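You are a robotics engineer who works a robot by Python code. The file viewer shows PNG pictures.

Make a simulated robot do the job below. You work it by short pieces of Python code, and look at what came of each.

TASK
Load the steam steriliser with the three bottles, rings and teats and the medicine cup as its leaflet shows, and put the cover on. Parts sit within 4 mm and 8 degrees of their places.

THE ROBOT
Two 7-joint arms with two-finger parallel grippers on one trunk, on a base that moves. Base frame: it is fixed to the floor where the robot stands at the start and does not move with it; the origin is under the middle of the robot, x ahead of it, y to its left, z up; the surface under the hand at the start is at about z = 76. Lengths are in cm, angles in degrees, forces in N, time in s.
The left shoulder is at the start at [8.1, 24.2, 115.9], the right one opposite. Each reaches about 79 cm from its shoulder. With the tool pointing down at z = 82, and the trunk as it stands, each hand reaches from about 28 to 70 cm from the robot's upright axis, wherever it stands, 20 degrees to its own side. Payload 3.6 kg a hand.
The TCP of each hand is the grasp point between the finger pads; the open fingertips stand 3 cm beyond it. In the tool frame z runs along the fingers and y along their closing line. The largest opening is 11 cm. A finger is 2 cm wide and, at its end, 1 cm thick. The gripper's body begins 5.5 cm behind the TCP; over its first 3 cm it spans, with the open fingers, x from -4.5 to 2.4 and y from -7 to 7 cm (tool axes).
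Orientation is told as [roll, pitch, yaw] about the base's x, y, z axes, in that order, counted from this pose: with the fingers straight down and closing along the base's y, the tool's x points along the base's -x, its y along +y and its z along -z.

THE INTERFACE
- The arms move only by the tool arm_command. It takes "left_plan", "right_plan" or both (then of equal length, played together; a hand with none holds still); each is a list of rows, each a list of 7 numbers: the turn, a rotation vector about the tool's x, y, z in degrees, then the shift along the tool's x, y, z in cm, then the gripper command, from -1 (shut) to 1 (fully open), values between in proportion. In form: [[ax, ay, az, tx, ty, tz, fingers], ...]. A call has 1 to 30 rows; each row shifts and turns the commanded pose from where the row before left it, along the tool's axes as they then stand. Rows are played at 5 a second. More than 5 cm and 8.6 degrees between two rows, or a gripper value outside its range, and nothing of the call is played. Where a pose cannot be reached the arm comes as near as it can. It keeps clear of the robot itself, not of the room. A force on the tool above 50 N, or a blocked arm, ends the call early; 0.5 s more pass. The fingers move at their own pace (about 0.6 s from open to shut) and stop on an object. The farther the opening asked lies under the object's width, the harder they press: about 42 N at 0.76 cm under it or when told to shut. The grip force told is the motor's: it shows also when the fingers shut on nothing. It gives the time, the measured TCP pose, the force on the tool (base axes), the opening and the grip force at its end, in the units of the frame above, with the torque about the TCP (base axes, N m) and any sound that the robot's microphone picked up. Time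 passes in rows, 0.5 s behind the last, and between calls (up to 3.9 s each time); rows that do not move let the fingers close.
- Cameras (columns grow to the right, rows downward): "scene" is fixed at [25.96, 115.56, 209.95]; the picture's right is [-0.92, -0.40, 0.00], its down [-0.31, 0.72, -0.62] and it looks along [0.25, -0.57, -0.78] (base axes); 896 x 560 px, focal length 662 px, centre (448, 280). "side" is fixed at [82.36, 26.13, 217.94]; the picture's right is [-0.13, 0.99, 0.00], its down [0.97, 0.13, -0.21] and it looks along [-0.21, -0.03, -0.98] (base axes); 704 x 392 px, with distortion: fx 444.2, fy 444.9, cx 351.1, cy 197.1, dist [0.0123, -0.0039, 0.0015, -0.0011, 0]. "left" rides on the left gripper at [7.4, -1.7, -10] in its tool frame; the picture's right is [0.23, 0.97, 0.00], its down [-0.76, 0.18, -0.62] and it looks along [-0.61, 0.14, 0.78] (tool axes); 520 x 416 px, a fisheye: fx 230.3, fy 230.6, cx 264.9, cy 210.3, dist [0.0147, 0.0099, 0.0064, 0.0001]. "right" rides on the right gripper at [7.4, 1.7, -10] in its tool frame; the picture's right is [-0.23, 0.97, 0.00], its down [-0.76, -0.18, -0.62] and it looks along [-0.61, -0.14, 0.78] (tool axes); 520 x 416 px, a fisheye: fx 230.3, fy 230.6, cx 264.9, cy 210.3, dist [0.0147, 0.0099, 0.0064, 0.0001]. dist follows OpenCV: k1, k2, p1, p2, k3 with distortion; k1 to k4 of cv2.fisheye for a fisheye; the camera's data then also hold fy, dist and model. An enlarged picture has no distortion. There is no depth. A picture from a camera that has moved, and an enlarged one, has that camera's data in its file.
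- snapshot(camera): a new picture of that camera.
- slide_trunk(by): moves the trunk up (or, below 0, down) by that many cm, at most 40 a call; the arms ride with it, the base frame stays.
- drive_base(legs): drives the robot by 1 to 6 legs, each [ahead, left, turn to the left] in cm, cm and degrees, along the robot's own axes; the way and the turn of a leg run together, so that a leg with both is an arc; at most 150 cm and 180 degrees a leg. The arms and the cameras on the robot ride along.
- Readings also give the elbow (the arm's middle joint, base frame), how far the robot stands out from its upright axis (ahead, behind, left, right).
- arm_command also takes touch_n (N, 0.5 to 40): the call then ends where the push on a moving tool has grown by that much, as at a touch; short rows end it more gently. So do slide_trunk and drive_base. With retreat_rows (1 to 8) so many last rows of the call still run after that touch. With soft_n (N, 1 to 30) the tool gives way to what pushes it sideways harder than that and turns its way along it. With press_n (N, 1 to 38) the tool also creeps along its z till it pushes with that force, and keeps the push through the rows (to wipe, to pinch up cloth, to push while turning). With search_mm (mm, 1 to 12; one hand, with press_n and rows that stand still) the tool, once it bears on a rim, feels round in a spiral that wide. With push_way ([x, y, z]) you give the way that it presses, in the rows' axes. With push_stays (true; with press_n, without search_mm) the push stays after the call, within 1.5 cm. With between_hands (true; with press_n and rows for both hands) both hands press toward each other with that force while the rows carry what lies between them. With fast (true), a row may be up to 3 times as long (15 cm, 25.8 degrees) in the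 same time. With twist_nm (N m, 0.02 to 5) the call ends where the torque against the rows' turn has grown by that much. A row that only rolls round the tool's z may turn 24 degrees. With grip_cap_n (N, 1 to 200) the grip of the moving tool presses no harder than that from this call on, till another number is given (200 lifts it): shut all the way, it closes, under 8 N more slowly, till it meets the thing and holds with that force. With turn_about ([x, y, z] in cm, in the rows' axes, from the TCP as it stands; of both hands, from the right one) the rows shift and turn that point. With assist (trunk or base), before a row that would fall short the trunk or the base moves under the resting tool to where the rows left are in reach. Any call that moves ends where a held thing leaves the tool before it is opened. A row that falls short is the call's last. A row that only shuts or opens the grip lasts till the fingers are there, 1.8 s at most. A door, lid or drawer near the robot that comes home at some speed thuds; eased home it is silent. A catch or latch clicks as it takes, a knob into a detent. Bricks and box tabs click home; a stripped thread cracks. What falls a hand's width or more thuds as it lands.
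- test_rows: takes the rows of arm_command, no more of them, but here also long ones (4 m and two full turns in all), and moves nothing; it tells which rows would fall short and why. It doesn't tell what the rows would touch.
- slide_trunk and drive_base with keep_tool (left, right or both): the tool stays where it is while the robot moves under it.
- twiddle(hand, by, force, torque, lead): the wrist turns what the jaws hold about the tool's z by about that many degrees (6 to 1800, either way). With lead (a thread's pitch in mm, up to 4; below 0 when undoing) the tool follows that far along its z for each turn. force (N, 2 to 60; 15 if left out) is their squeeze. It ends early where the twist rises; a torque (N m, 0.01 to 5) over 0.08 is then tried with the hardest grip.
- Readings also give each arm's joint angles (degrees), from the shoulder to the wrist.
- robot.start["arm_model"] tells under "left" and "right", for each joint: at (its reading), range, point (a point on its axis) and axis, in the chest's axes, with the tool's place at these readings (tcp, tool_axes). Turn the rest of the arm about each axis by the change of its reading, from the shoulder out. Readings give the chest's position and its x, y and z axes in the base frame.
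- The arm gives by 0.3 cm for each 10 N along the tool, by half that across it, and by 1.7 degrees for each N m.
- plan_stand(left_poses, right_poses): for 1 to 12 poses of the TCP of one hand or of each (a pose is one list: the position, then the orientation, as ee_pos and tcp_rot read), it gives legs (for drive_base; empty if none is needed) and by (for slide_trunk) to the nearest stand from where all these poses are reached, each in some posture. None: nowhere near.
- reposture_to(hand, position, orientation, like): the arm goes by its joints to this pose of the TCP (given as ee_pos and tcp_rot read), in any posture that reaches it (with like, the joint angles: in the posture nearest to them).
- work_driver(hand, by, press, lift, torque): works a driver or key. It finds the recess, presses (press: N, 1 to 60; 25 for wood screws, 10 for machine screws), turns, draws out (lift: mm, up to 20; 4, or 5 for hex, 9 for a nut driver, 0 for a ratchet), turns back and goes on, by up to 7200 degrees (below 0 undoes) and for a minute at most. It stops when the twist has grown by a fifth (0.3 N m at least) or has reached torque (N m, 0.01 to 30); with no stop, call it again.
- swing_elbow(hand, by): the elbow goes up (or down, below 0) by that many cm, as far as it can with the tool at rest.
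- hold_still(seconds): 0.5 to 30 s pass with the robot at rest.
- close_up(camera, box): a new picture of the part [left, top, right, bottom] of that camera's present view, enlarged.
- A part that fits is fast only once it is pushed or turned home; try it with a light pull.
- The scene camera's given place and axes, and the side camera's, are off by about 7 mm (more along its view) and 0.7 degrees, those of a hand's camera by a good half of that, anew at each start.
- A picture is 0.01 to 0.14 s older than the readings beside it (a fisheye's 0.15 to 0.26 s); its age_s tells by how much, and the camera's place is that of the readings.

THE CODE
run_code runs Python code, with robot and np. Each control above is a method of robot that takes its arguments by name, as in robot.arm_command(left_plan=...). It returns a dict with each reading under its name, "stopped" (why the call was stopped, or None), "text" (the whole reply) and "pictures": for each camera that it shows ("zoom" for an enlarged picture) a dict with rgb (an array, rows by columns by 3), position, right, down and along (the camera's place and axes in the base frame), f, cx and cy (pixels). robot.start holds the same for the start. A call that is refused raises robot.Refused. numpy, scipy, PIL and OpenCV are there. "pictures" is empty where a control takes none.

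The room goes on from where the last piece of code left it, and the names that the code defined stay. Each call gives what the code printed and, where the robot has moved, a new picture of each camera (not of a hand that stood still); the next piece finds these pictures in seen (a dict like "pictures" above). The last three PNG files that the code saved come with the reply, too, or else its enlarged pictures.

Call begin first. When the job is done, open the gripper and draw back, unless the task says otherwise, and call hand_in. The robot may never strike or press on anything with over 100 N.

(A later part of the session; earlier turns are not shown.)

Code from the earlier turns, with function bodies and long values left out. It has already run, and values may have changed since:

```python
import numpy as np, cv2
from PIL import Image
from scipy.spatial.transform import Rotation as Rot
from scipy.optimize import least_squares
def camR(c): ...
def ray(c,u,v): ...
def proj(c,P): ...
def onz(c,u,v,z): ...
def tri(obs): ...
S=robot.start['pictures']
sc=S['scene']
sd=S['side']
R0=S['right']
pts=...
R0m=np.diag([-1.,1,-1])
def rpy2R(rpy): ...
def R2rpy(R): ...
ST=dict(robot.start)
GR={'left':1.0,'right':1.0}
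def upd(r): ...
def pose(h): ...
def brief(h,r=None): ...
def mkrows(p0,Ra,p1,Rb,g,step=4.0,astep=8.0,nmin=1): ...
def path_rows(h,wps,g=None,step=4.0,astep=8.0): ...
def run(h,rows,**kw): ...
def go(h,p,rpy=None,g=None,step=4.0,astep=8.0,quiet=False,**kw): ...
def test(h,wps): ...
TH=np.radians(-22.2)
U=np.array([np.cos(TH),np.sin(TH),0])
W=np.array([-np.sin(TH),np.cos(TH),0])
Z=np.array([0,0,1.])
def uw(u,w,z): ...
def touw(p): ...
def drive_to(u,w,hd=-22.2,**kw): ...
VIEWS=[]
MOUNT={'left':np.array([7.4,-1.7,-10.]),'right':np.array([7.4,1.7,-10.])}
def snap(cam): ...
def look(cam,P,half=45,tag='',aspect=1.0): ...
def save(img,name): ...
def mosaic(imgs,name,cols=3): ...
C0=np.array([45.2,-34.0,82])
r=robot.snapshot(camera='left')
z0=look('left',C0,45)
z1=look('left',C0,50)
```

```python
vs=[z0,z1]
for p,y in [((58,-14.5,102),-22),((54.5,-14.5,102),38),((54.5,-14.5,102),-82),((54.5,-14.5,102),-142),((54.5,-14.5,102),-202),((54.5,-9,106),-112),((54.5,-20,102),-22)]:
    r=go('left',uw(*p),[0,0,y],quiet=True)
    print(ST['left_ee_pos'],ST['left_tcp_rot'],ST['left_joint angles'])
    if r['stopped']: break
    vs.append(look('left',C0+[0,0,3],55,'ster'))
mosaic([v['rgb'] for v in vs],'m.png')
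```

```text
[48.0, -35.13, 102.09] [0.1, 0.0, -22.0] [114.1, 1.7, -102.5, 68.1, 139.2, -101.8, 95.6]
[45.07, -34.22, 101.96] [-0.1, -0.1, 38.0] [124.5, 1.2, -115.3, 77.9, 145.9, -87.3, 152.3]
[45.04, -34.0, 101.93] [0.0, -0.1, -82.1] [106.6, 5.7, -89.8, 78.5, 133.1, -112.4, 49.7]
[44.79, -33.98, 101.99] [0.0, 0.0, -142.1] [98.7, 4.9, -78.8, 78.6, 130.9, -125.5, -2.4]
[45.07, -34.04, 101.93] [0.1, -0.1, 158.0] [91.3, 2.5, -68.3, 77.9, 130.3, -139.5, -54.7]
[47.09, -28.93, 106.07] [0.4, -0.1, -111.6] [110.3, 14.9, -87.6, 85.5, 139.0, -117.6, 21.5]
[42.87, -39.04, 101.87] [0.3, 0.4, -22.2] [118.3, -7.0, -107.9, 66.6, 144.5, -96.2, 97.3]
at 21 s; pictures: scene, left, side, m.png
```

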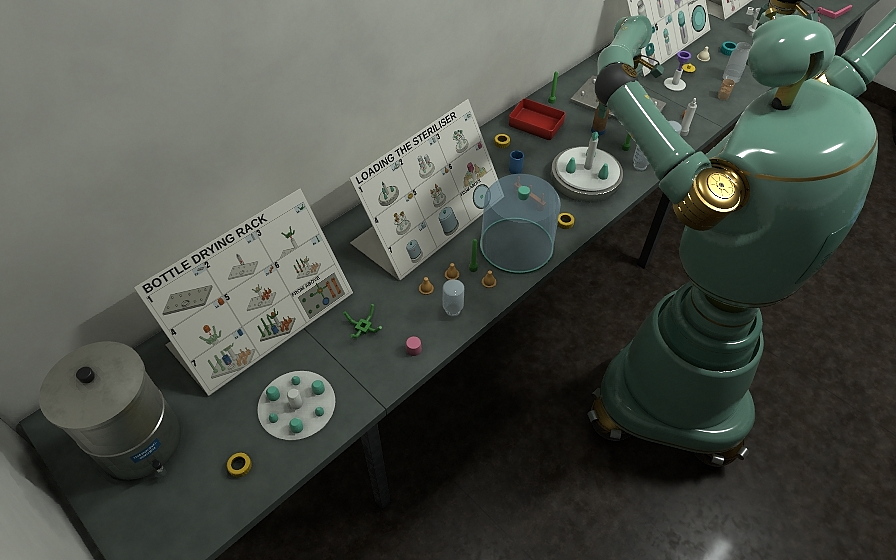

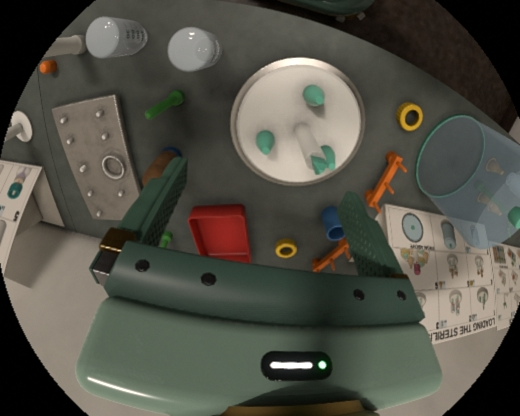

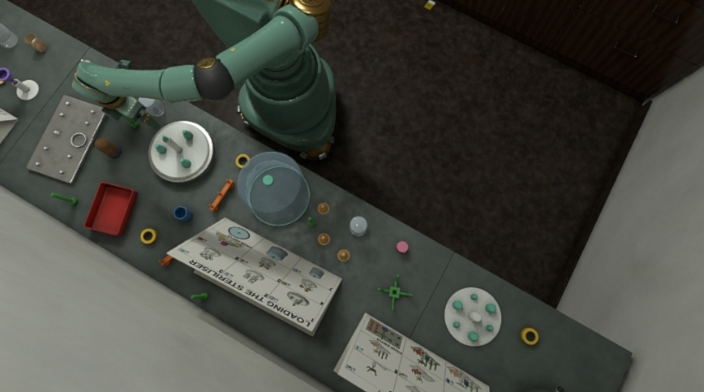

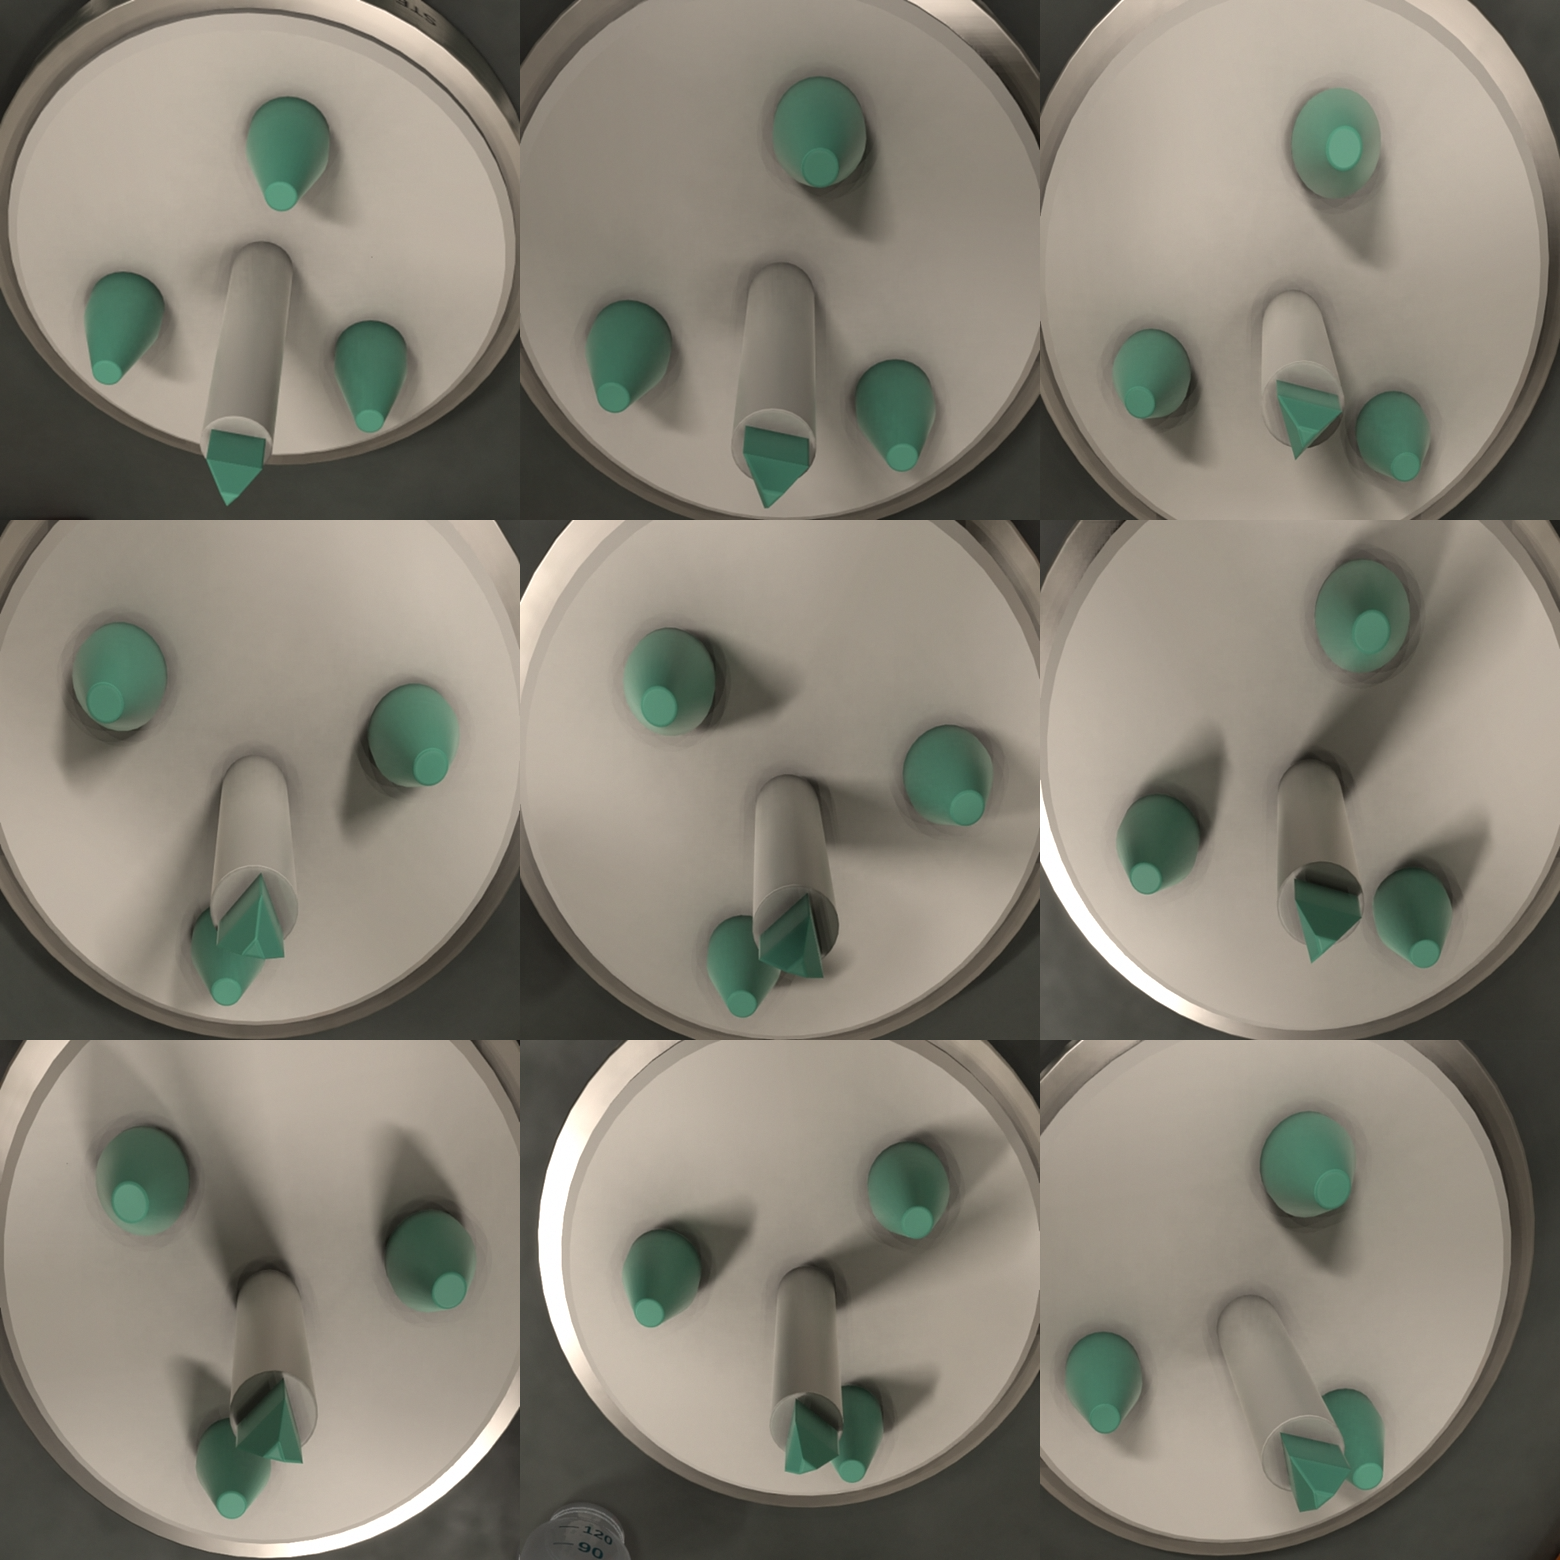

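```python
CAL={'left':np.zeros(6),'right':np.zeros(6)}
def fix(v,cal=None):
    if v['cam'] not in CAL: return v
    cal=CAL[v['cam']] if cal is None else cal
    c=dict(v); tR=v['tR']; dR=tR@Rot.from_rotvec(np.radians(cal[3:])).as_matrix()@tR.T
    c['position']=np.array(v['position'])+tR@cal[:3]
    for k in('right','down','along'): c[k]=dR@np.array(v[k])
    return c
raw=[[(281,196),(107,372),(369,420)],[(300,165),(94,397),(381,457)],[(304,148),(100,402),(365,466)],[(105,182),(430,246),(226,471)],[(139,186),(446,287),(222,483)],[(331,111),(105,358),(384,433)],[(130,161),(449,250),(231,464)],[(397,182),(129,272),(332,429)],[(292,149),(65,378),(328,433)]]
T0=np.array([tri([(vs[i],*raw[i][j]) for i in (0,1,2,8)])[0] for j in range(3)]); print(T0)
OBS=[]
for v,rr in zip(vs,raw):
    pp=proj(v,T0)
    for q in rr: OBS.append((v,int(np.argmin(np.linalg.norm(pp-q,axis=1))),np.array(q,float)))
def ba(OBS,T0,cam,fixT=False):
    def res(x):
        T=T0 if fixT else x[6:].reshape(-1,3); r=[(proj(fix(v,x[:6]),T[j])[0]-q)/2.0 for v,j,q in OBS]
        return np.concatenate(r+[x[:3]/0.4,x[3:6]/0.4])
    s=least_squares(res,np.r_[np.zeros(6),[] if fixT else T0.ravel()]); 
    cov=np.linalg.inv(s.jac.T@s.jac); print('cal',s.x[:6],'sd',np.sqrt(np.diag(cov))[:9]); print('res px',(s.fun[:-6]*2).reshape(-1,6).round(1))
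    return s.x[:6],s.x[6:].reshape(-1,3)
cal,TIP=ba(OBS,T0,'left'); CAL['left']=cal; print(TIP,TIP.mean(0),np.linalg.norm(TIP-TIP.mean(0),axis=1),np.degrees(np.arctan2(*(TIP-TIP.mean(0))[:,[1,0]].T)))
```

```text
[[ 41.47 -32.29  84.27]
 [ 47.27 -39.75  84.17]
 [ 50.64 -31.08  84.47]]
cal [ 0.85 -0.78 -0.19 -0.47 -0.04 -1.2 ] sd [0.08 0.13 0.4  0.27 0.2  0.16 0.03 0.03 0.42]
res px [[  4.5  -4.8   2.6   0.3   3.2   0.5]
 [  2.7   2.9   1.8   2.5   2.1   2.6]
 [ -0.9  -8.2  -0.5  -5.6  -0.   -4.8]
 [  4.1  -2.9  -4.7  13.2 -12.7   0.4]
 [ -3.7   5.5   1.8 -11.7  11.3   0.3]
 [ -2.8   0.7   6.4   5.    7.2  -1.8]
 [  1.1   0.3   2.   -1.2   3.2  -2.6]
 [ -2.8   7.2  -5.2  -6.5 -12.7   4.1]
 [ -4.6  -0.5  -1.5   0.9  -3.7   3.3]]
[[ 40.52 -32.25  84.1 ]
 [ 46.42 -39.59  84.4 ]
 [ 49.87 -30.83  84.35]] [ 45.6  -34.22  84.29] [5.45 5.43 5.45] [158.77 -81.35  38.51]
at 21 s; pictures: none, as the robot has not moved
```

```python
def settle(t=0.7): return upd(robot.hold_still(seconds=t))
vs=[]
for p,y in [((54.5,-20,102),(0,0,-22)),((54.5,-14.5,102),(0,0,38)),((57,-14.5,101),(0,0,-22)),((54.5,-14.5,102),(0,0,-82)),((54.5,-14.5,102),(0,0,-142)),((54.5,-14.5,102),(0,0,-202)),((54.5,-9,106),(0,0,-112)),((49,-14.5,102),(0,-20,-22)),((44,-12,108),(0,0,-22))]:
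    r=go('left',uw(*p),y,quiet=True)
    a=(ST['left_ee_pos'],ST['left_tcp_rot'])
    if r['stopped']: break
    settle(); print(a,ST['left_ee_pos'],ST['left_tcp_rot'])
    vs.append(look('left',C0+[0,0,3],55,'ster'))
mosaic([v['rgb'] for v in vs],'m.png')
```

```text
([42.81, -39.27, 102.05], [0.0, 0.0, -22.3]) [42.84, -39.26, 102.09] [0.0, 0.0, -22.3]
([44.92, -33.89, 102.13], [-0.5, 0.1, 38.3]) [44.93, -33.9, 102.13] [-0.3, -0.1, 38.0]
([47.36, -34.9, 100.94], [-0.1, 0.6, -21.8]) [47.34, -34.88, 100.93] [-0.2, 0.4, -21.7]
([44.88, -34.18, 101.81], [-0.1, -0.1, -82.2]) [44.86, -34.19, 101.83] [0.0, -0.1, -81.9]
([45.06, -33.99, 102.1], [0.0, 0.0, -142.3]) [45.05, -33.98, 102.08] [-0.1, -0.1, -142.2]
([45.1, -34.02, 102.08], [-0.2, 0.1, 157.8]) [45.09, -34.03, 102.08] [-0.2, 0.1, 157.9]
([46.86, -28.92, 106.06], [-0.1, 0.0, -111.8]) [46.86, -28.92, 106.04] [-0.1, 0.0, -111.9]
([39.92, -31.84, 101.89], [-0.3, -20.2, -21.6]) [39.94, -31.82, 101.89] [-0.3, -20.2, -21.9]
([36.25, -27.7, 107.83], [0.0, -0.3, -22.0]) [36.15, -27.72, 107.96] [0.0, -0.3, -22.0]
at 45 s; pictures: scene, left, side, m.png
```

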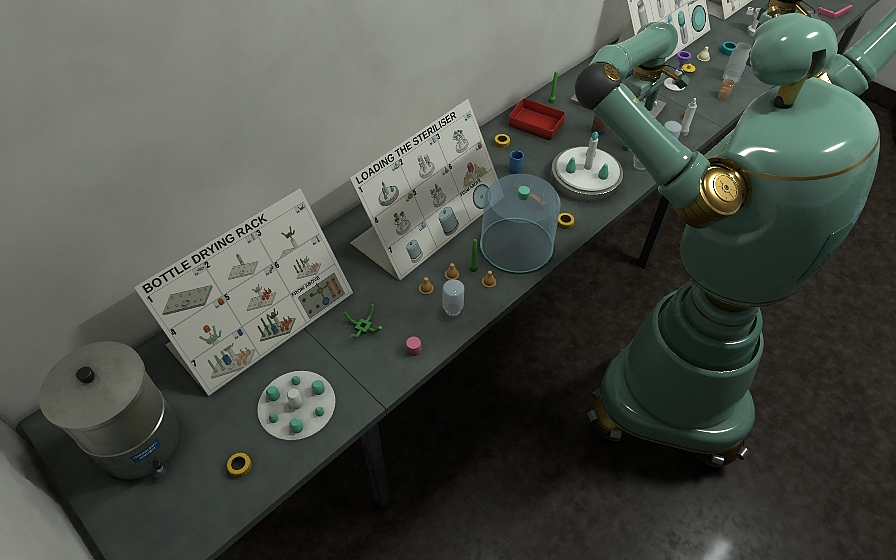

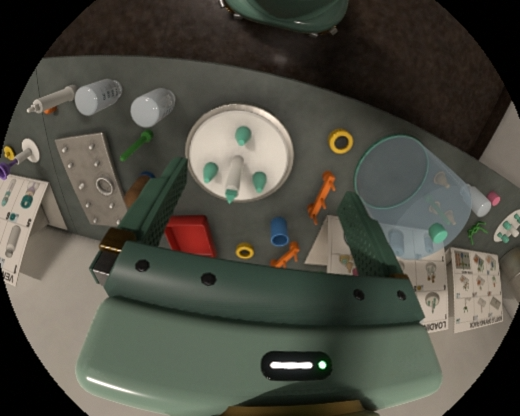

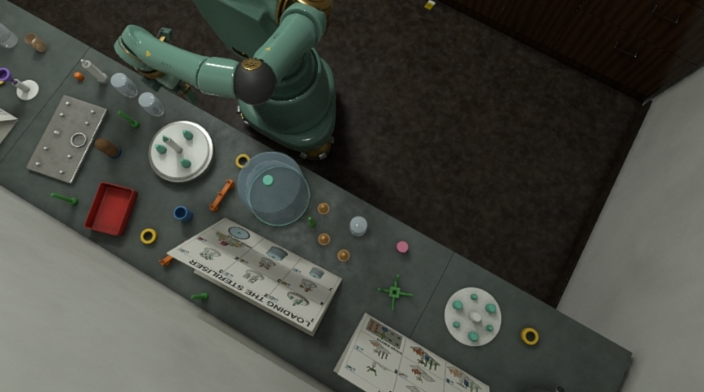

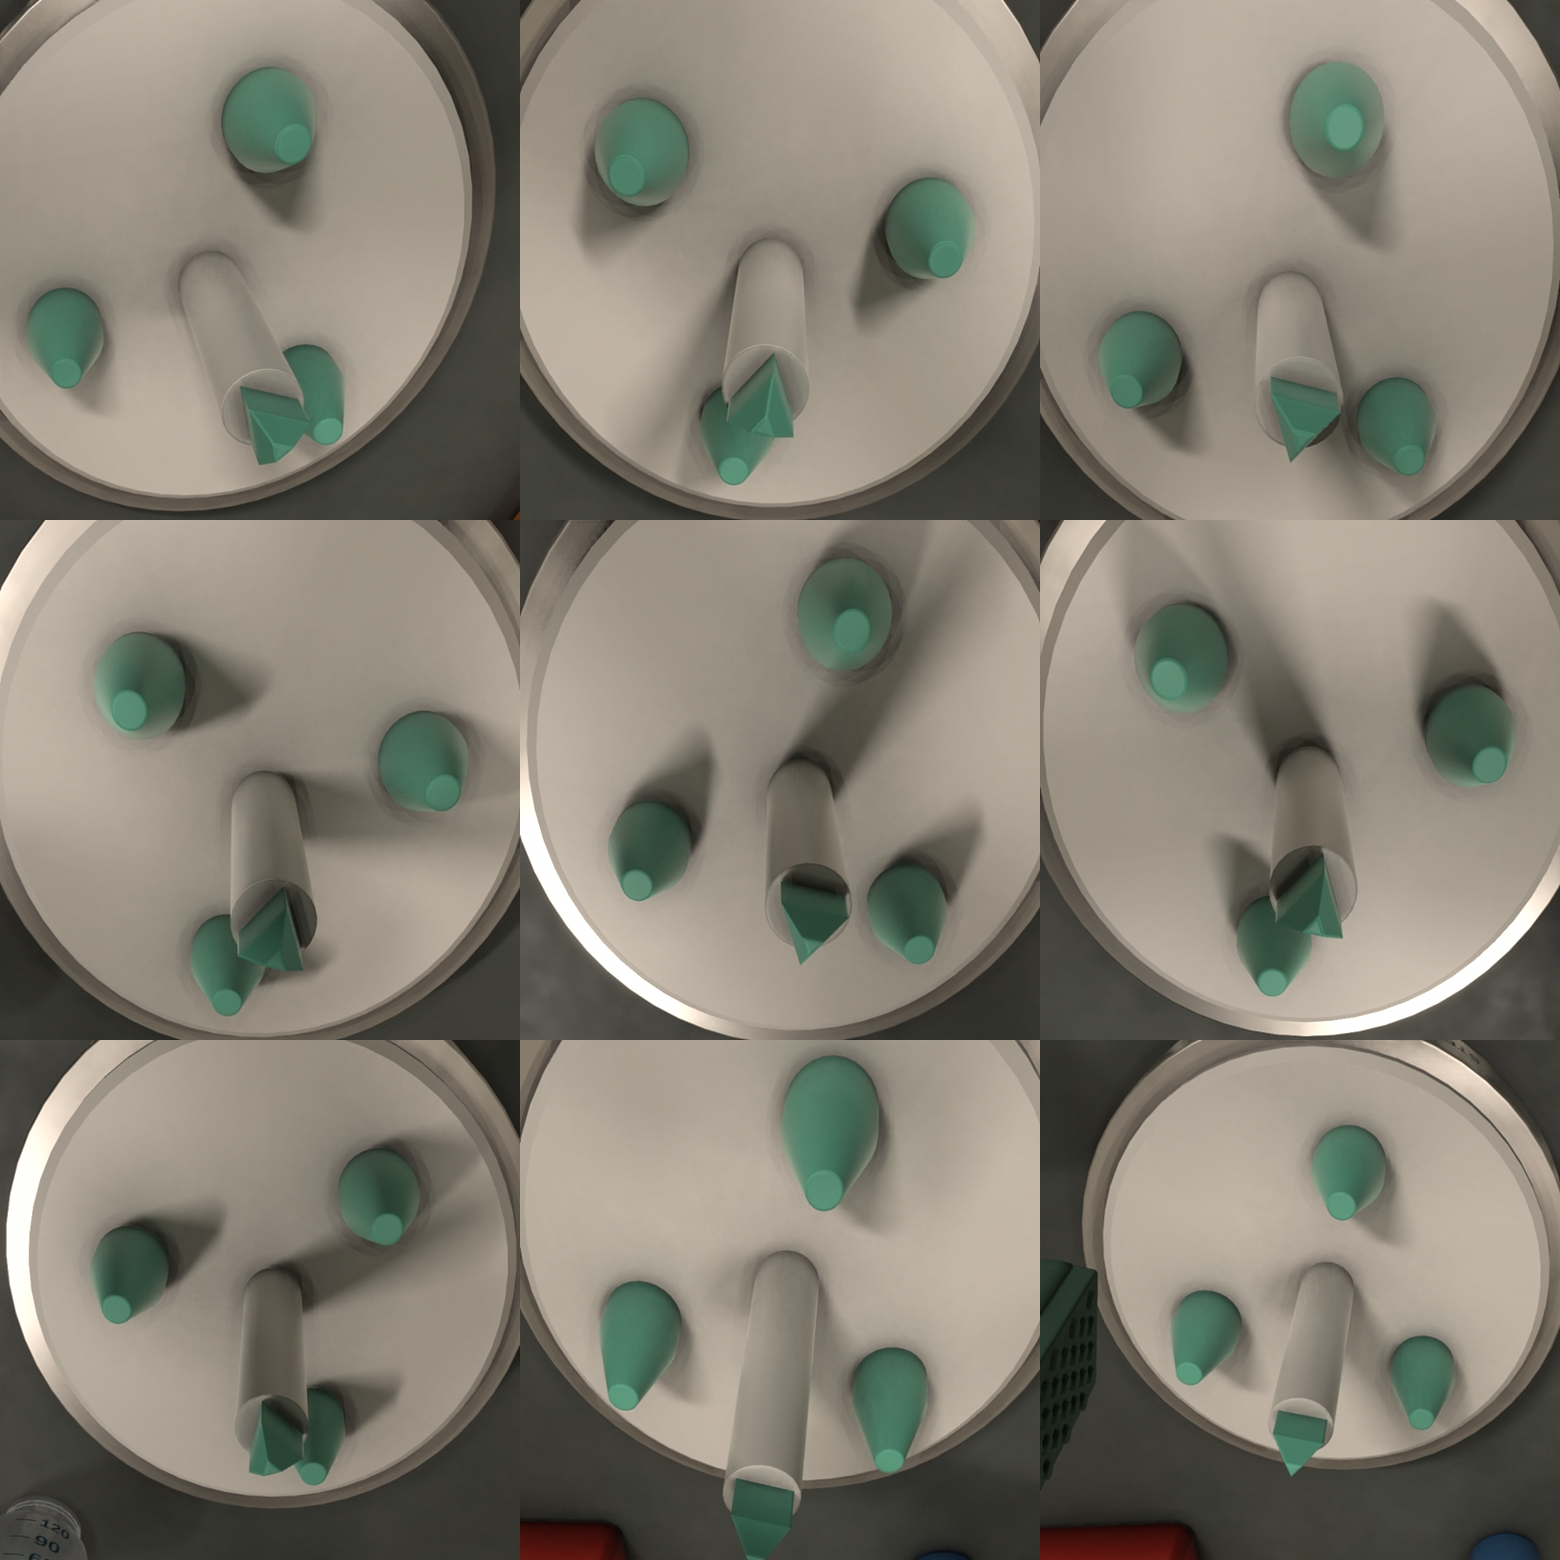

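```python
rawm=[[(292,143),(66,373),(327,431)],[(626,175),(945,258),(734,470)],[(1345,126),(1126,391),(1409,460)],[(129,710),(443,792),(227,1002)],[(852,630),(637,885),(919,949)],[(1169,679),(1489,764),(1272,982)],[(387,1229),(117,1309),(313,1473)],[(824,1190),(623,1397),(889,1460)],[(1341,1206),(1189,1373),(1421,1419)]]
OBS=[]
for v,rr in zip(vs,rawm):
    pp=proj(fix(v),TIP)
    for q in rr:
        q=np.array(q)%520; OBS.append((v,int(np.argmin(np.linalg.norm(pp-q,axis=1))),np.array(q,float)))
cal,TIP=ba(OBS,TIP,'left'); CAL['left']=cal; print(TIP,TIP.mean(0),np.linalg.norm(TIP-TIP.mean(0),axis=1),np.degrees(np.arctan2(*(TIP-TIP.mean(0))[:,[1,0]].T)))
for v in vs: print((v['position']-v['tp'])@v['tR'], np.array(v['along'])@v['tR'])
```

```text
cal [ 0.77 -0.41 -0.13 -0.12 -0.08 -0.3 ] sd [0.1  0.12 0.18 0.26 0.22 0.18 0.03 0.03 0.11]
res px [[-1.2 -0.1 -2.3  0.1 -1.1 -0.2]
 [ 1.   0.5  1.1  0.8  0.3 -0.2]
 [-1.2 -3.6 -0.7 -2.5  0.  -2.9]
 [ 3.7  1.9  3.1  2.8  2.9  1.3]
 [-4.4  1.8 -3.4  1.  -2.9  1.3]
 [-0.7 -0.8 -0.5 -0.4 -0.4 -0.9]
 [ 3.5 -0.9  2.4 -1.4  2.8 -0.5]
 [ 0.6  0.2  1.2 -0.3  0.7 -0.1]
 [-1.7  1.1 -1.2  1.3 -1.4  0.5]]
[[ 40.54 -32.24  84.62]
 [ 46.28 -39.59  84.63]
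 [ 49.78 -30.95  84.6 ]] [ 45.54 -34.26  84.62] [5.39 5.38 5.38] [157.97 -81.99  37.95]
[ 7.43 -1.57 -9.9 ] [-0.61  0.14  0.78]
[ 7.52 -1.71 -9.94] [-0.61  0.14  0.78]
[ 7.38 -1.79 -9.91] [-0.61  0.14  0.78]
[  7.42  -1.8  -10.08] [-0.61  0.14  0.78]
[ 7.36 -1.66 -9.95] [-0.6   0.14  0.78]
[ 7.25 -1.71 -9.97] [-0.61  0.14  0.78]
[ 7.42 -1.78 -9.91] [-0.61  0.14  0.78]
[ 7.4  -1.91 -9.97] [-0.61  0.14  0.78]
[ 7.47 -1.72 -9.99] [-0.6   0.14  0.78]
at 45 s; pictures: none, as the robot has not moved
```

```python
def axes_nom(cam):
    A=np.mean([np.array([v['right'],v['down'],v['along']])@v['tR'] for v in VIEWS if v['cam']==cam],0); return A
An=axes_nom('left'); print(An.round(4))
for v in vs:
    A=np.array([v['right'],v['down'],v['along']])@v['tR']; print(np.degrees(Rot.from_matrix(An.T@A).as_rotvec()),end=' ')
print()
def blend(v,a,b):
    c=dict(v); c['position']=(1-a)*np.array(v['position'])+a*(v['tp']+v['tR']@MOUNT[v['cam']])
    A=An@v['tR'].T
    for i,k in enumerate(('right','down','along')): c[k]=(1-b)*np.array(v[k])+b*A[i]
    return c
import io,contextlib
for a in (0,0.5,1):
  for b in (0,0.5,1):
    O=[(blend(v,a,b),j,q) for v,j,q in OBS]
    with contextlib.redirect_stdout(io.StringIO()): c_,T_=ba(O,TIP,'left')
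    print(a,b,np.sqrt(np.mean([np.sum((proj(fix(v,c_),T_[j])[0]-q)**2) for v,j,q in O])).round(2),c_,T_.mean(0))
```

```text
[[ 0.23  0.97  0.  ]
 [-0.76  0.18 -0.62]
 [-0.61  0.14  0.78]]
[-0.03  0.04 -0.04] [-0.12 -0.04  0.  ] [ 0.01 -0.07 -0.09] [-0.16 -0.02  0.03] [ 0.18 -0.17  0.03] [ 0.09 -0.07  0.08] [-0.01  0.13  0.12] [ 0.07 -0.07  0.08] [ 0.05 -0.15 -0.05] 
0 0 2.54 [ 0.77 -0.41 -0.13 -0.12 -0.08 -0.3 ] [ 45.54 -34.26  84.62]
0 0.5 2.07 [ 0.79 -0.46 -0.12 -0.27 -0.09 -0.2 ] [ 45.53 -34.24  84.65]
0 1 2.01 [ 0.81 -0.51 -0.11 -0.42 -0.11 -0.1 ] [ 45.53 -34.23  84.68]
0.5 0 2.3 [ 0.65 -0.46 -0.26 -0.13  0.25 -0.44] [ 45.57 -34.24  84.53]
0.5 0.5 1.64 [ 0.67 -0.51 -0.25 -0.28  0.23 -0.34] [ 45.57 -34.23  84.56]
0.5 1 1.42 [ 0.7  -0.56 -0.24 -0.43  0.21 -0.24] [ 45.56 -34.22  84.59]
1 0 2.86 [ 0.54 -0.52 -0.4  -0.14  0.58 -0.58] [ 45.61 -34.23  84.43]
1 0.5 2.26 [ 0.56 -0.57 -0.39 -0.29  0.56 -0.48] [ 45.61 -34.22  84.46]
1 1 2.0 [ 0.58 -0.62 -0.38 -0.44  0.54 -0.38] [ 45.6  -34.2   84.49]
at 45 s; pictures: none, as the robot has not moved
```

```python
from scipy.ndimage import map_coordinates, gaussian_filter
AN={'left':An}
AN['right']=np.array([[-An[0,0],An[0,1],An[0,2]],[An[1,0],-An[1,1],An[1,2]],[An[2,0],-An[2,1],An[2,2]]])
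def fix(v,cal=None):
    cam=v['cam']
    if cam not in CAL: return v
    cal=CAL[cam] if cal is None else cal
    c=dict(v); tR=v['tR']; dR=tR@Rot.from_rotvec(np.radians(cal[3:])).as_matrix()@tR.T
    c['position']=0.5*np.array(v['position'])+0.5*(v['tp']+tR@MOUNT[cam])+tR@cal[:3]
    A=AN[cam]@tR.T
    for i,k in enumerate(('right','down','along')): c[k]=dR@(0.3*np.array(v[k])+0.7*A[i])
    return c
cal,TIP=ba(OBS,TIP,'left'); CAL['left']=cal; CEN=TIP.mean(0); print(TIP,CEN)
OBSL=OBS; vsL=vs
def circ(c,r,n=72,a0=0,a1=360):
    a=np.radians(np.linspace(a0,a1,n,endpoint=(a1-a0)<360)); return np.stack([c[0]+r*np.cos(a),c[1]+r*np.sin(a),np.full(n,c[2])],1)
def draw(v,circles=(),pts=(),lines=(),s=1):
    c=fix(v); im=np.ascontiguousarray(cv2.resize(v['rgb'],None,fx=s,fy=s,interpolation=cv2.INTER_CUBIC)) if s!=1 else v['rgb'].copy()
    tf=lambda P:((proj(c,P)+0.5)*s-0.5)
    for cc,r in circles:
        for q in tf(circ(cc,r,48)): 
            if abs(q).max()<5000: cv2.circle(im,(int(round(q[0])),int(round(q[1]))),1,(255,0,0),-1)
    for P in pts:
        q=tf(P)[0]; cv2.drawMarker(im,(int(round(q[0])),int(round(q[1]))),(255,0,255),cv2.MARKER_CROSS,9,1)
    for L in lines: cv2.polylines(im,[np.round(tf(L)).astype(np.int32)],False,(255,255,0),1)
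    return im
def edges(v,P,N,srch,sign=0):
    c=fix(v); q=proj(c,P); n=proj(c,P+N*0.02)-q; n/=np.linalg.norm(n,axis=1)[:,None]
    if 'sm' not in v: v['sm']=[gaussian_filter(v['rgb'][...,k].astype(float),0.8) for k in range(3)]
    t=np.arange(-srch,srch+0.01,0.5); X=q[:,None,:]+t[None,:,None]*n[:,None,:]
    I=np.stack([map_coordinates(ch,[X[...,1],X[...,0]],order=1,mode='nearest') for ch in v['sm']],-1)
    D=np.gradient(I,axis=1); G=np.linalg.norm(D,axis=2) if sign==0 else np.maximum(sign*D.sum(2)/1.7,0)
    k=G.argmax(1); g=G.max(1); H,Wd=v['rgb'].shape[:2]
    E=X[np.arange(len(k)),k]; ok=(k>0)&(k<len(t)-1)&(g>0.7)&(E[:,0]>2)&(E[:,0]<Wd-3)&(E[:,1]>2)&(E[:,1]<H-3)
    return E[ok],g[ok]
def fitcirc(views,c0,r0,srch=(10,5,3),fixz=False,fixr=False,fixxy=False,sign=0,arc=None,verbose=True):
    x=np.r_[c0,r0].astype(float); free=np.array([not fixxy,not fixxy,not fixz,not fixr])
    for s in srch:
        O=[];D=[]
        for v in views:
            c=fix(v)
            if arc is None: P=circ(x[:3],x[3],90)
            else:
                d=c['position']-x[:3]; a=np.degrees(np.arctan2(d[1],d[0])); P=np.vstack([circ(x[:3],x[3],45,a+b0,a+b1) for b0,b1 in arc])
            N=P-x[:3]; N/=np.linalg.norm(N,axis=1)[:,None]
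            E,g=edges(v,P,N,s,sign)
            for e in E: o,d=ray(c,*e); O.append(o);D.append(d)
        O=np.array(O);D=np.array(D)
        def res(y):
            xx=x.copy(); xx[free]=y; Q=O+D*((xx[2]-O[:,2])/D[:,2])[:,None]; return np.hypot(Q[:,0]-xx[0],Q[:,1]-xx[1])-xx[3]
        sol=least_squares(res,x[free],loss='cauchy',f_scale=0.04); x[free]=sol.x
    if verbose: print('circle',x,'n',len(O),'med',np.median(abs(sol.fun)).round(3))
    return x
for nm,ob in {'keytip':[(vs[0],272,442),(vs[1],770-520,425),(vs[2],1297-1040,437),(vs[3],275,960-520),(vs[5],1311-1040,927-520)],
 'shoulder':[(vs[0],263,408),(vs[1],766-520,390),(vs[2],1298-1040,402),(vs[3],274,925-520),(vs[4],809-520,905-520),(vs[7],762-520,1494-1040)]}.items():
    print(nm,*tri([(fix(v),a,b) for v,a,b in ob]))
print(tri([(fix(vs[7]),762-520,1494-1040),(fix(vs[2]),1298-1040,402)]))
for z in (79.5,80,80.5,81):
    print(z,[np.linalg.norm((onz(fix(v),*q,z)-CEN)[:2]).round(2) for v,q in [(vs[8],(1113-1040,1240-1040)),(vs[8],(1541-1040,1260-1040)),(vs[8],(1320-1040,1060-1040)),(vs[6],(38,1250-1040)),(vs[6],(507,1260-1040)),(vs[6],(270,1494-1040))]])
```

```text
cal [ 0.68 -0.53 -0.24 -0.34  0.22 -0.3 ] sd [0.1  0.12 0.18 0.26 0.23 0.18 0.03 0.03 0.11]
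res px [[ 0.4  1.4 -0.6  1.  -0.2  0.5]
 [ 0.1 -0.5  0.  -0.1 -0.6 -0.6]
 [-1.3 -2.2 -0.7 -2.1 -0.7 -2.4]
 [ 1.5  0.7  1.4  1.6  1.2  0.9]
 [-1.   0.  -0.8 -0.3 -0.2 -0.4]
 [-1.   1.6 -1.6  1.1 -0.8  1. ]
 [ 2.6 -0.8  1.4 -0.4  2.4  0.1]
 [-0.3 -0.3  0.3 -0.4 -0.2 -0.1]
 [-0.1 -0.2 -0.6  0.6 -0.2  0. ]]
[[ 40.55 -32.19  84.58]
 [ 46.32 -39.58  84.56]
 [ 49.83 -30.9   84.56]] [ 45.57 -34.22  84.57]
keytip [ 45.52 -34.24  92.76] [0.18, 0.14, 0.17, 0.03, 0.09]
shoulder [ 45.58 -34.21  90.55] [0.03, 0.06, 0.03, 0.07, 0.04, 0.06]
(array([ 45.67, -34.23,  90.37]), [0.01, 0.01])
79.5 [np.float64(8.93), np.float64(9.0), np.float64(8.78), np.float64(9.06), np.float64(8.92), np.float64(9.3)]
80 [np.float64(8.81), np.float64(8.97), np.float64(8.91), np.float64(8.97), np.float64(8.83), np.float64(8.99)]
80.5 [np.float64(8.69), np.float64(8.95), np.float64(9.04), np.float64(8.88), np.float64(8.74), np.float64(8.67)]
81 [np.float64(8.58), np.float64(8.93), np.float64(9.17), np.float64(8.8), np.float64(8.66), np.float64(8.36)]
at 45 s; pictures: none, as the robot has not moved
```

```python
deck=fitcirc(vs,[*CEN[:2],80.0],8.9,srch=(6,4,3))
sh=fitcirc(vs,[*CEN[:2],90.5],0.9,srch=(6,4,3))
tp=[fitcirc(vs,t,0.45,srch=(5,3,3)) for t in TIP]
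cb=[fitcirc([vs[1],vs[2],vs[3],vs[4],vs[5],vs[7],vs[8]],[*t[:2],80.0],1.3,srch=(6,4,3),fixxy=True,arc=[(-80,80)]) for t in TIP]
cs=[(deck[:3],deck[3]),(sh[:3],sh[3])]+[(t[:3],t[3]) for t in tp+cb]
mosaic([draw(v,cs) for v in (vs[2],vs[6],vs[7],vs[8])],'m.png',2)
z=look('scene',[45.5,-34.2,82],45,aspect=1.6); save(z['rgb'],'s.png')
```

```text
circle [ 45.53 -34.25  80.29   8.91] n 473 med 0.037
circle [ 45.56 -34.23  90.51   1.01] n 354 med 0.029
circle [ 40.53 -32.19  84.64   0.51] n 723 med 0.017
circle [ 46.29 -39.58  84.61   0.51] n 742 med 0.02
circle [ 49.8  -30.89  84.64   0.51] n 710 med 0.022
circle [ 40.55 -32.19  80.11   1.37] n 258 med 0.019
circle [ 46.32 -39.58  80.06   1.36] n 275 med 0.021
circle [ 49.83 -30.9   80.12   1.38] n 278 med 0.025
at 45 s; pictures: m.png, s.png
```

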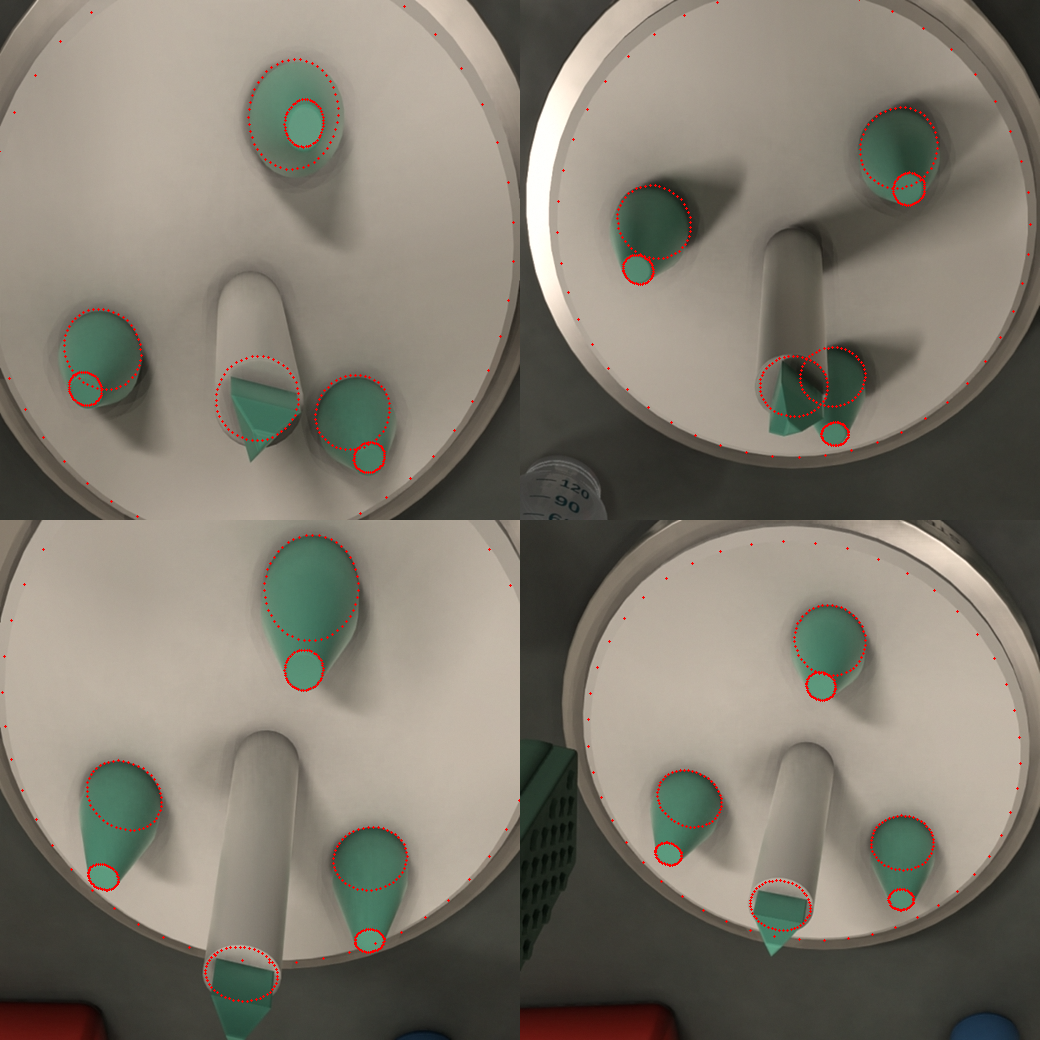

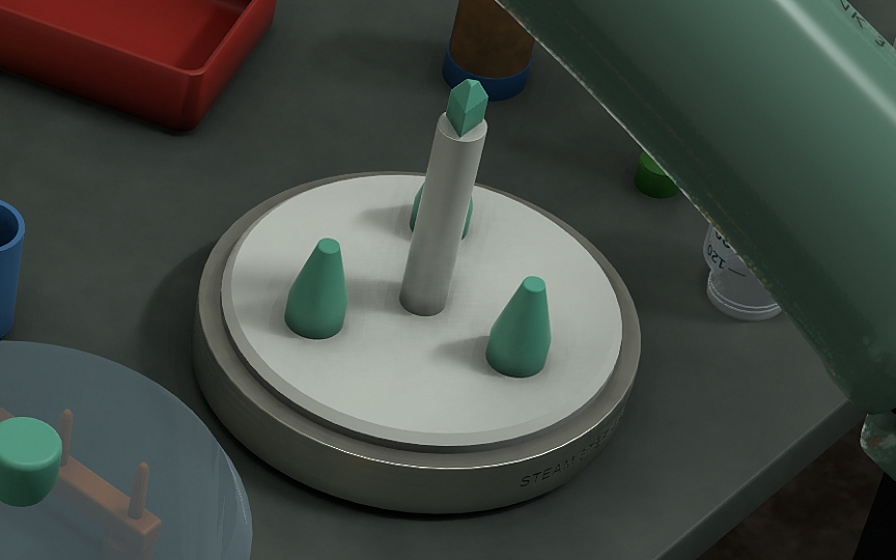

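```python
CEN=np.array([45.55,-34.23,80.1]); TIPS=np.array([t[:3] for t in tp])
drive_to(5,-28); settle()
brief('left')
go('left',uw(54.5,-14.5,102),[0,0,-22],quiet=True); settle()
v=look('left',C0+[0,0,3],55,'ster')
t2=[fitcirc([v],t,0.51,srch=(8,4,3),fixz=True,fixr=True) for t in TIPS]; print(np.array(t2)[:,:3]-TIPS)
B1=np.array([26.4,-54.8,86.]);B2=np.array([31.5,-45.4,86.])
vb=[]
for p,y in [((48,-35,100),(0,0,-22)),((46,-35,100),(0,0,-112)),((46,-35,100),(0,0,-202))]:
    r=go('left',uw(*p),y,quiet=True)
    if r['stopped']: break
    settle(); vb.append((look('left',B1-[0,0,4],45),look('left',B2-[0,0,4],45)))
mosaic([a['rgb'] for a,b in vb]+[b['rgb'] for a,b in vb],'m.png')
```

```text
base [  4.68 -27.54] -22.1 None
left pos [ 31.36 -42.29 107.94] rot [  0.   -0.2 -22.1] F [-0.1  0.4  0.3] T [-0.02  0.01  0.01] w 10.99 g 0.1 stop None
circle [ 40.6  -32.21  84.64   0.51] n 80 med 0.027
circle [ 46.39 -39.59  84.61   0.51] n 88 med 0.014
circle [ 49.91 -30.89  84.64   0.51] n 89 med 0.001
[[ 0.06 -0.02  0.  ]
 [ 0.1  -0.01  0.  ]
 [ 0.11  0.    0.  ]]
at 59 s; pictures: scene, right, left, side, m.png
```

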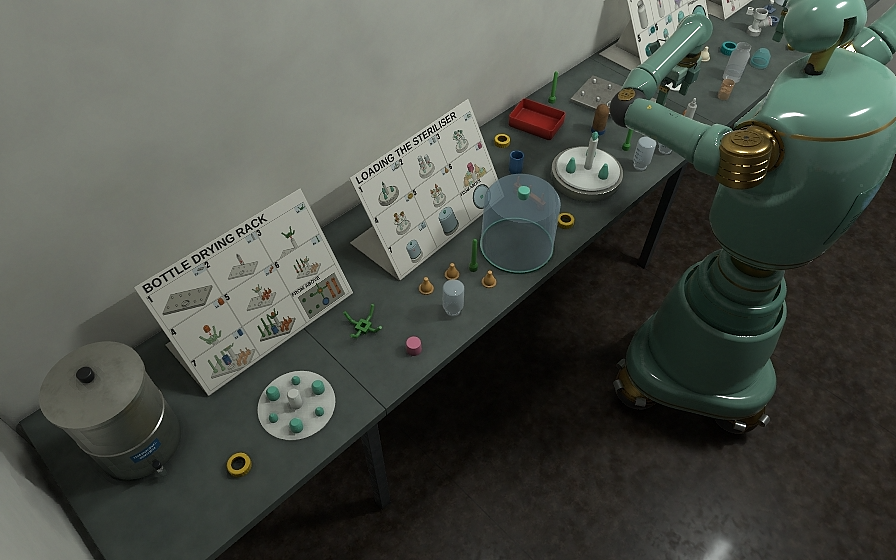

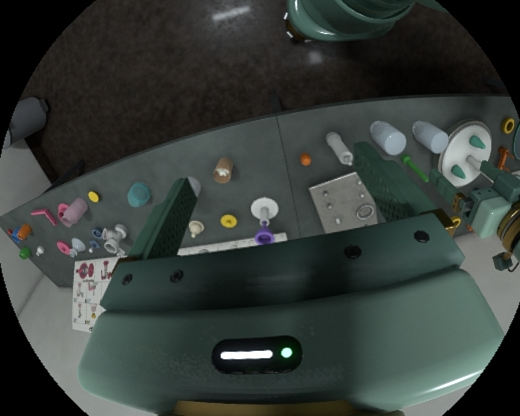

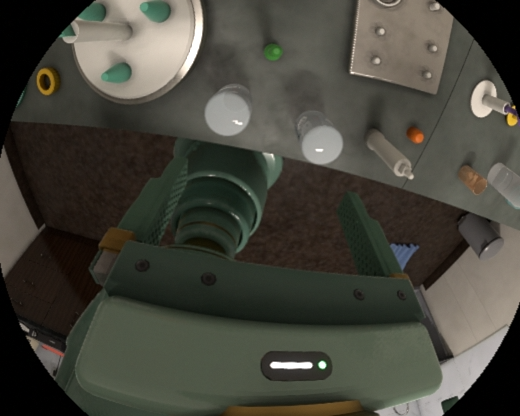

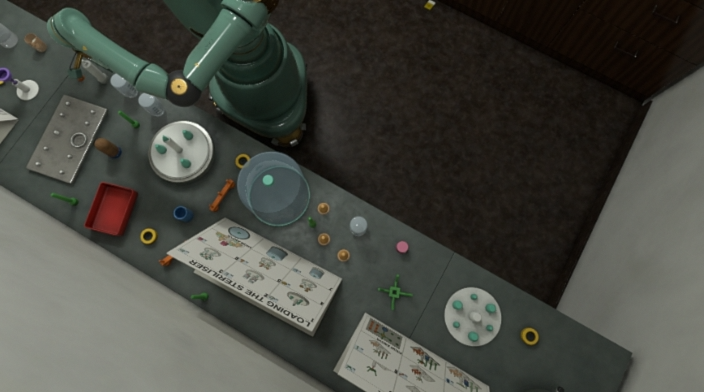

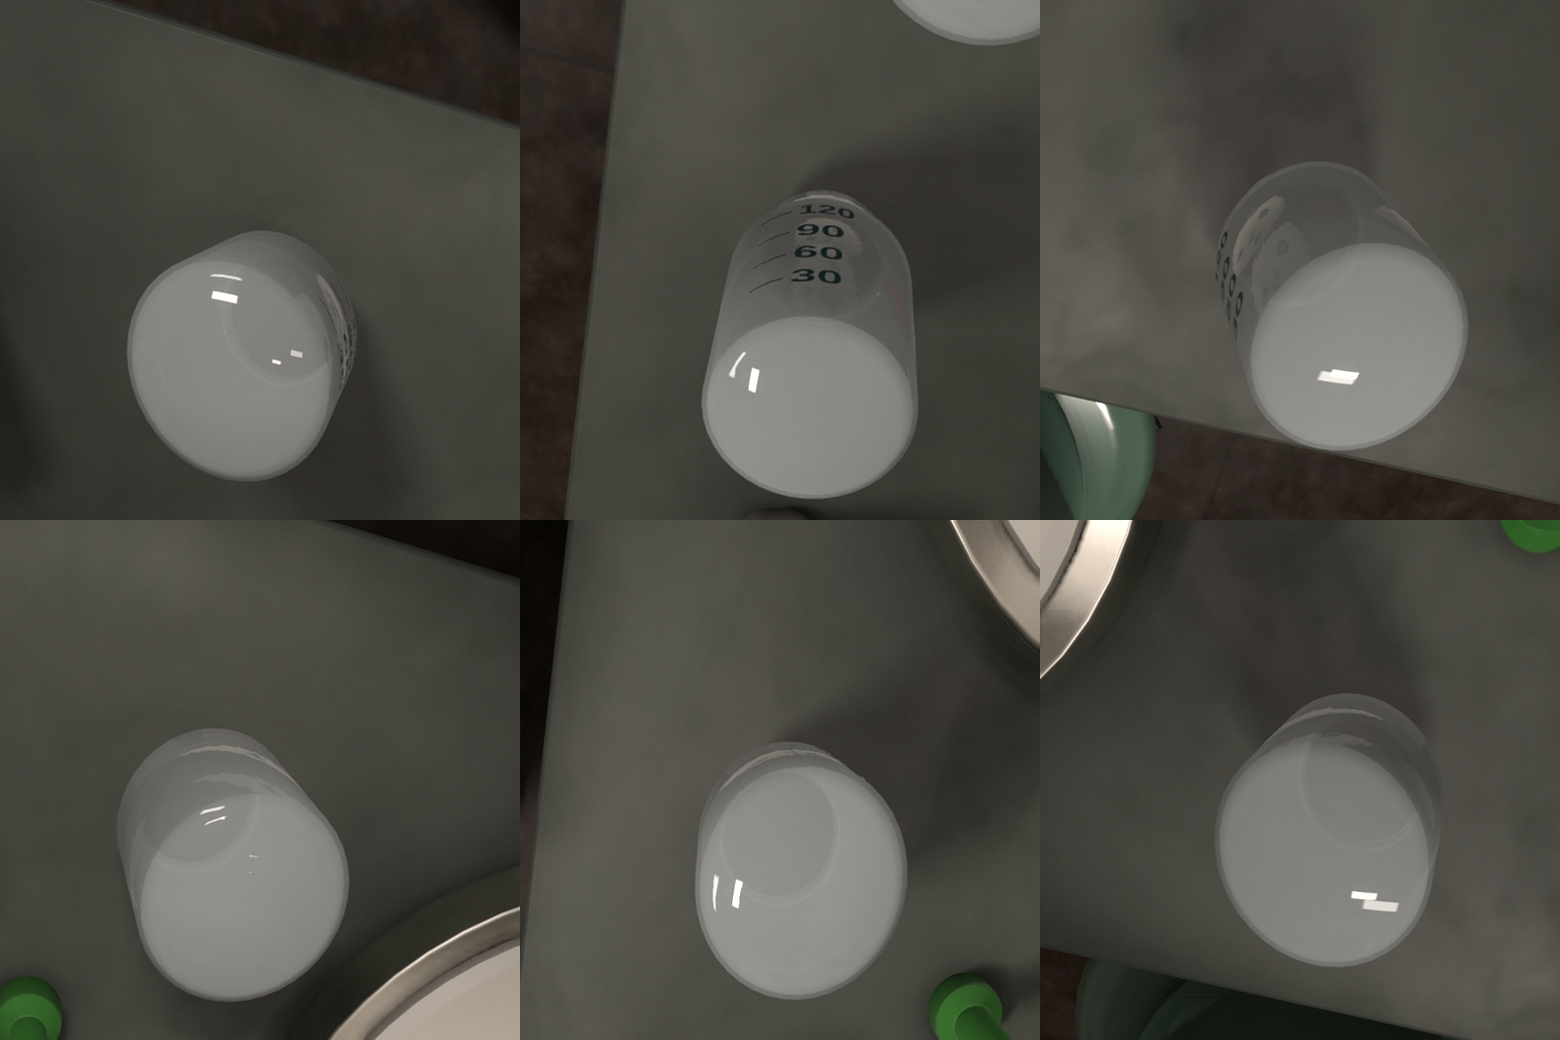

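```python
b1,e=tri([(fix(vb[0][0]),230,370),(fix(vb[1][0]),290,407),(fix(vb[2][0]),318,346)]); print(b1,e)
b2,e=tri([(fix(vb[0][1]),243,376),(fix(vb[1][1]),283,362),(fix(vb[2][1]),283,335)]); print(b2,e)
f1=fitcirc([a for a,b in vb],b1,2.3,srch=(14,8,4)); f2=fitcirc([b for a,b in vb],b2,2.3,srch=(14,8,4))
mosaic([draw(a,[(f1[:3],f1[3]),([*f1[:2],76],1.65),([*f1[:2],79],2.4)]) for a,b in vb]+[draw(b,[(f2[:3],f2[3]),([*f2[:2],76],1.65),([*f2[:2],79],2.4)]) for a,b in vb],'m.png')
```

```text
[ 26.62 -56.27  84.65] [0.04, 0.07, 0.05]
[ 32.03 -45.71  84.68] [0.05, 0.09, 0.05]
circle [ 26.68 -56.13  85.21   2.54] n 263 med 0.032
circle [ 31.95 -45.8   85.2    2.52] n 242 med 0.019
at 59 s; pictures: m.png
```

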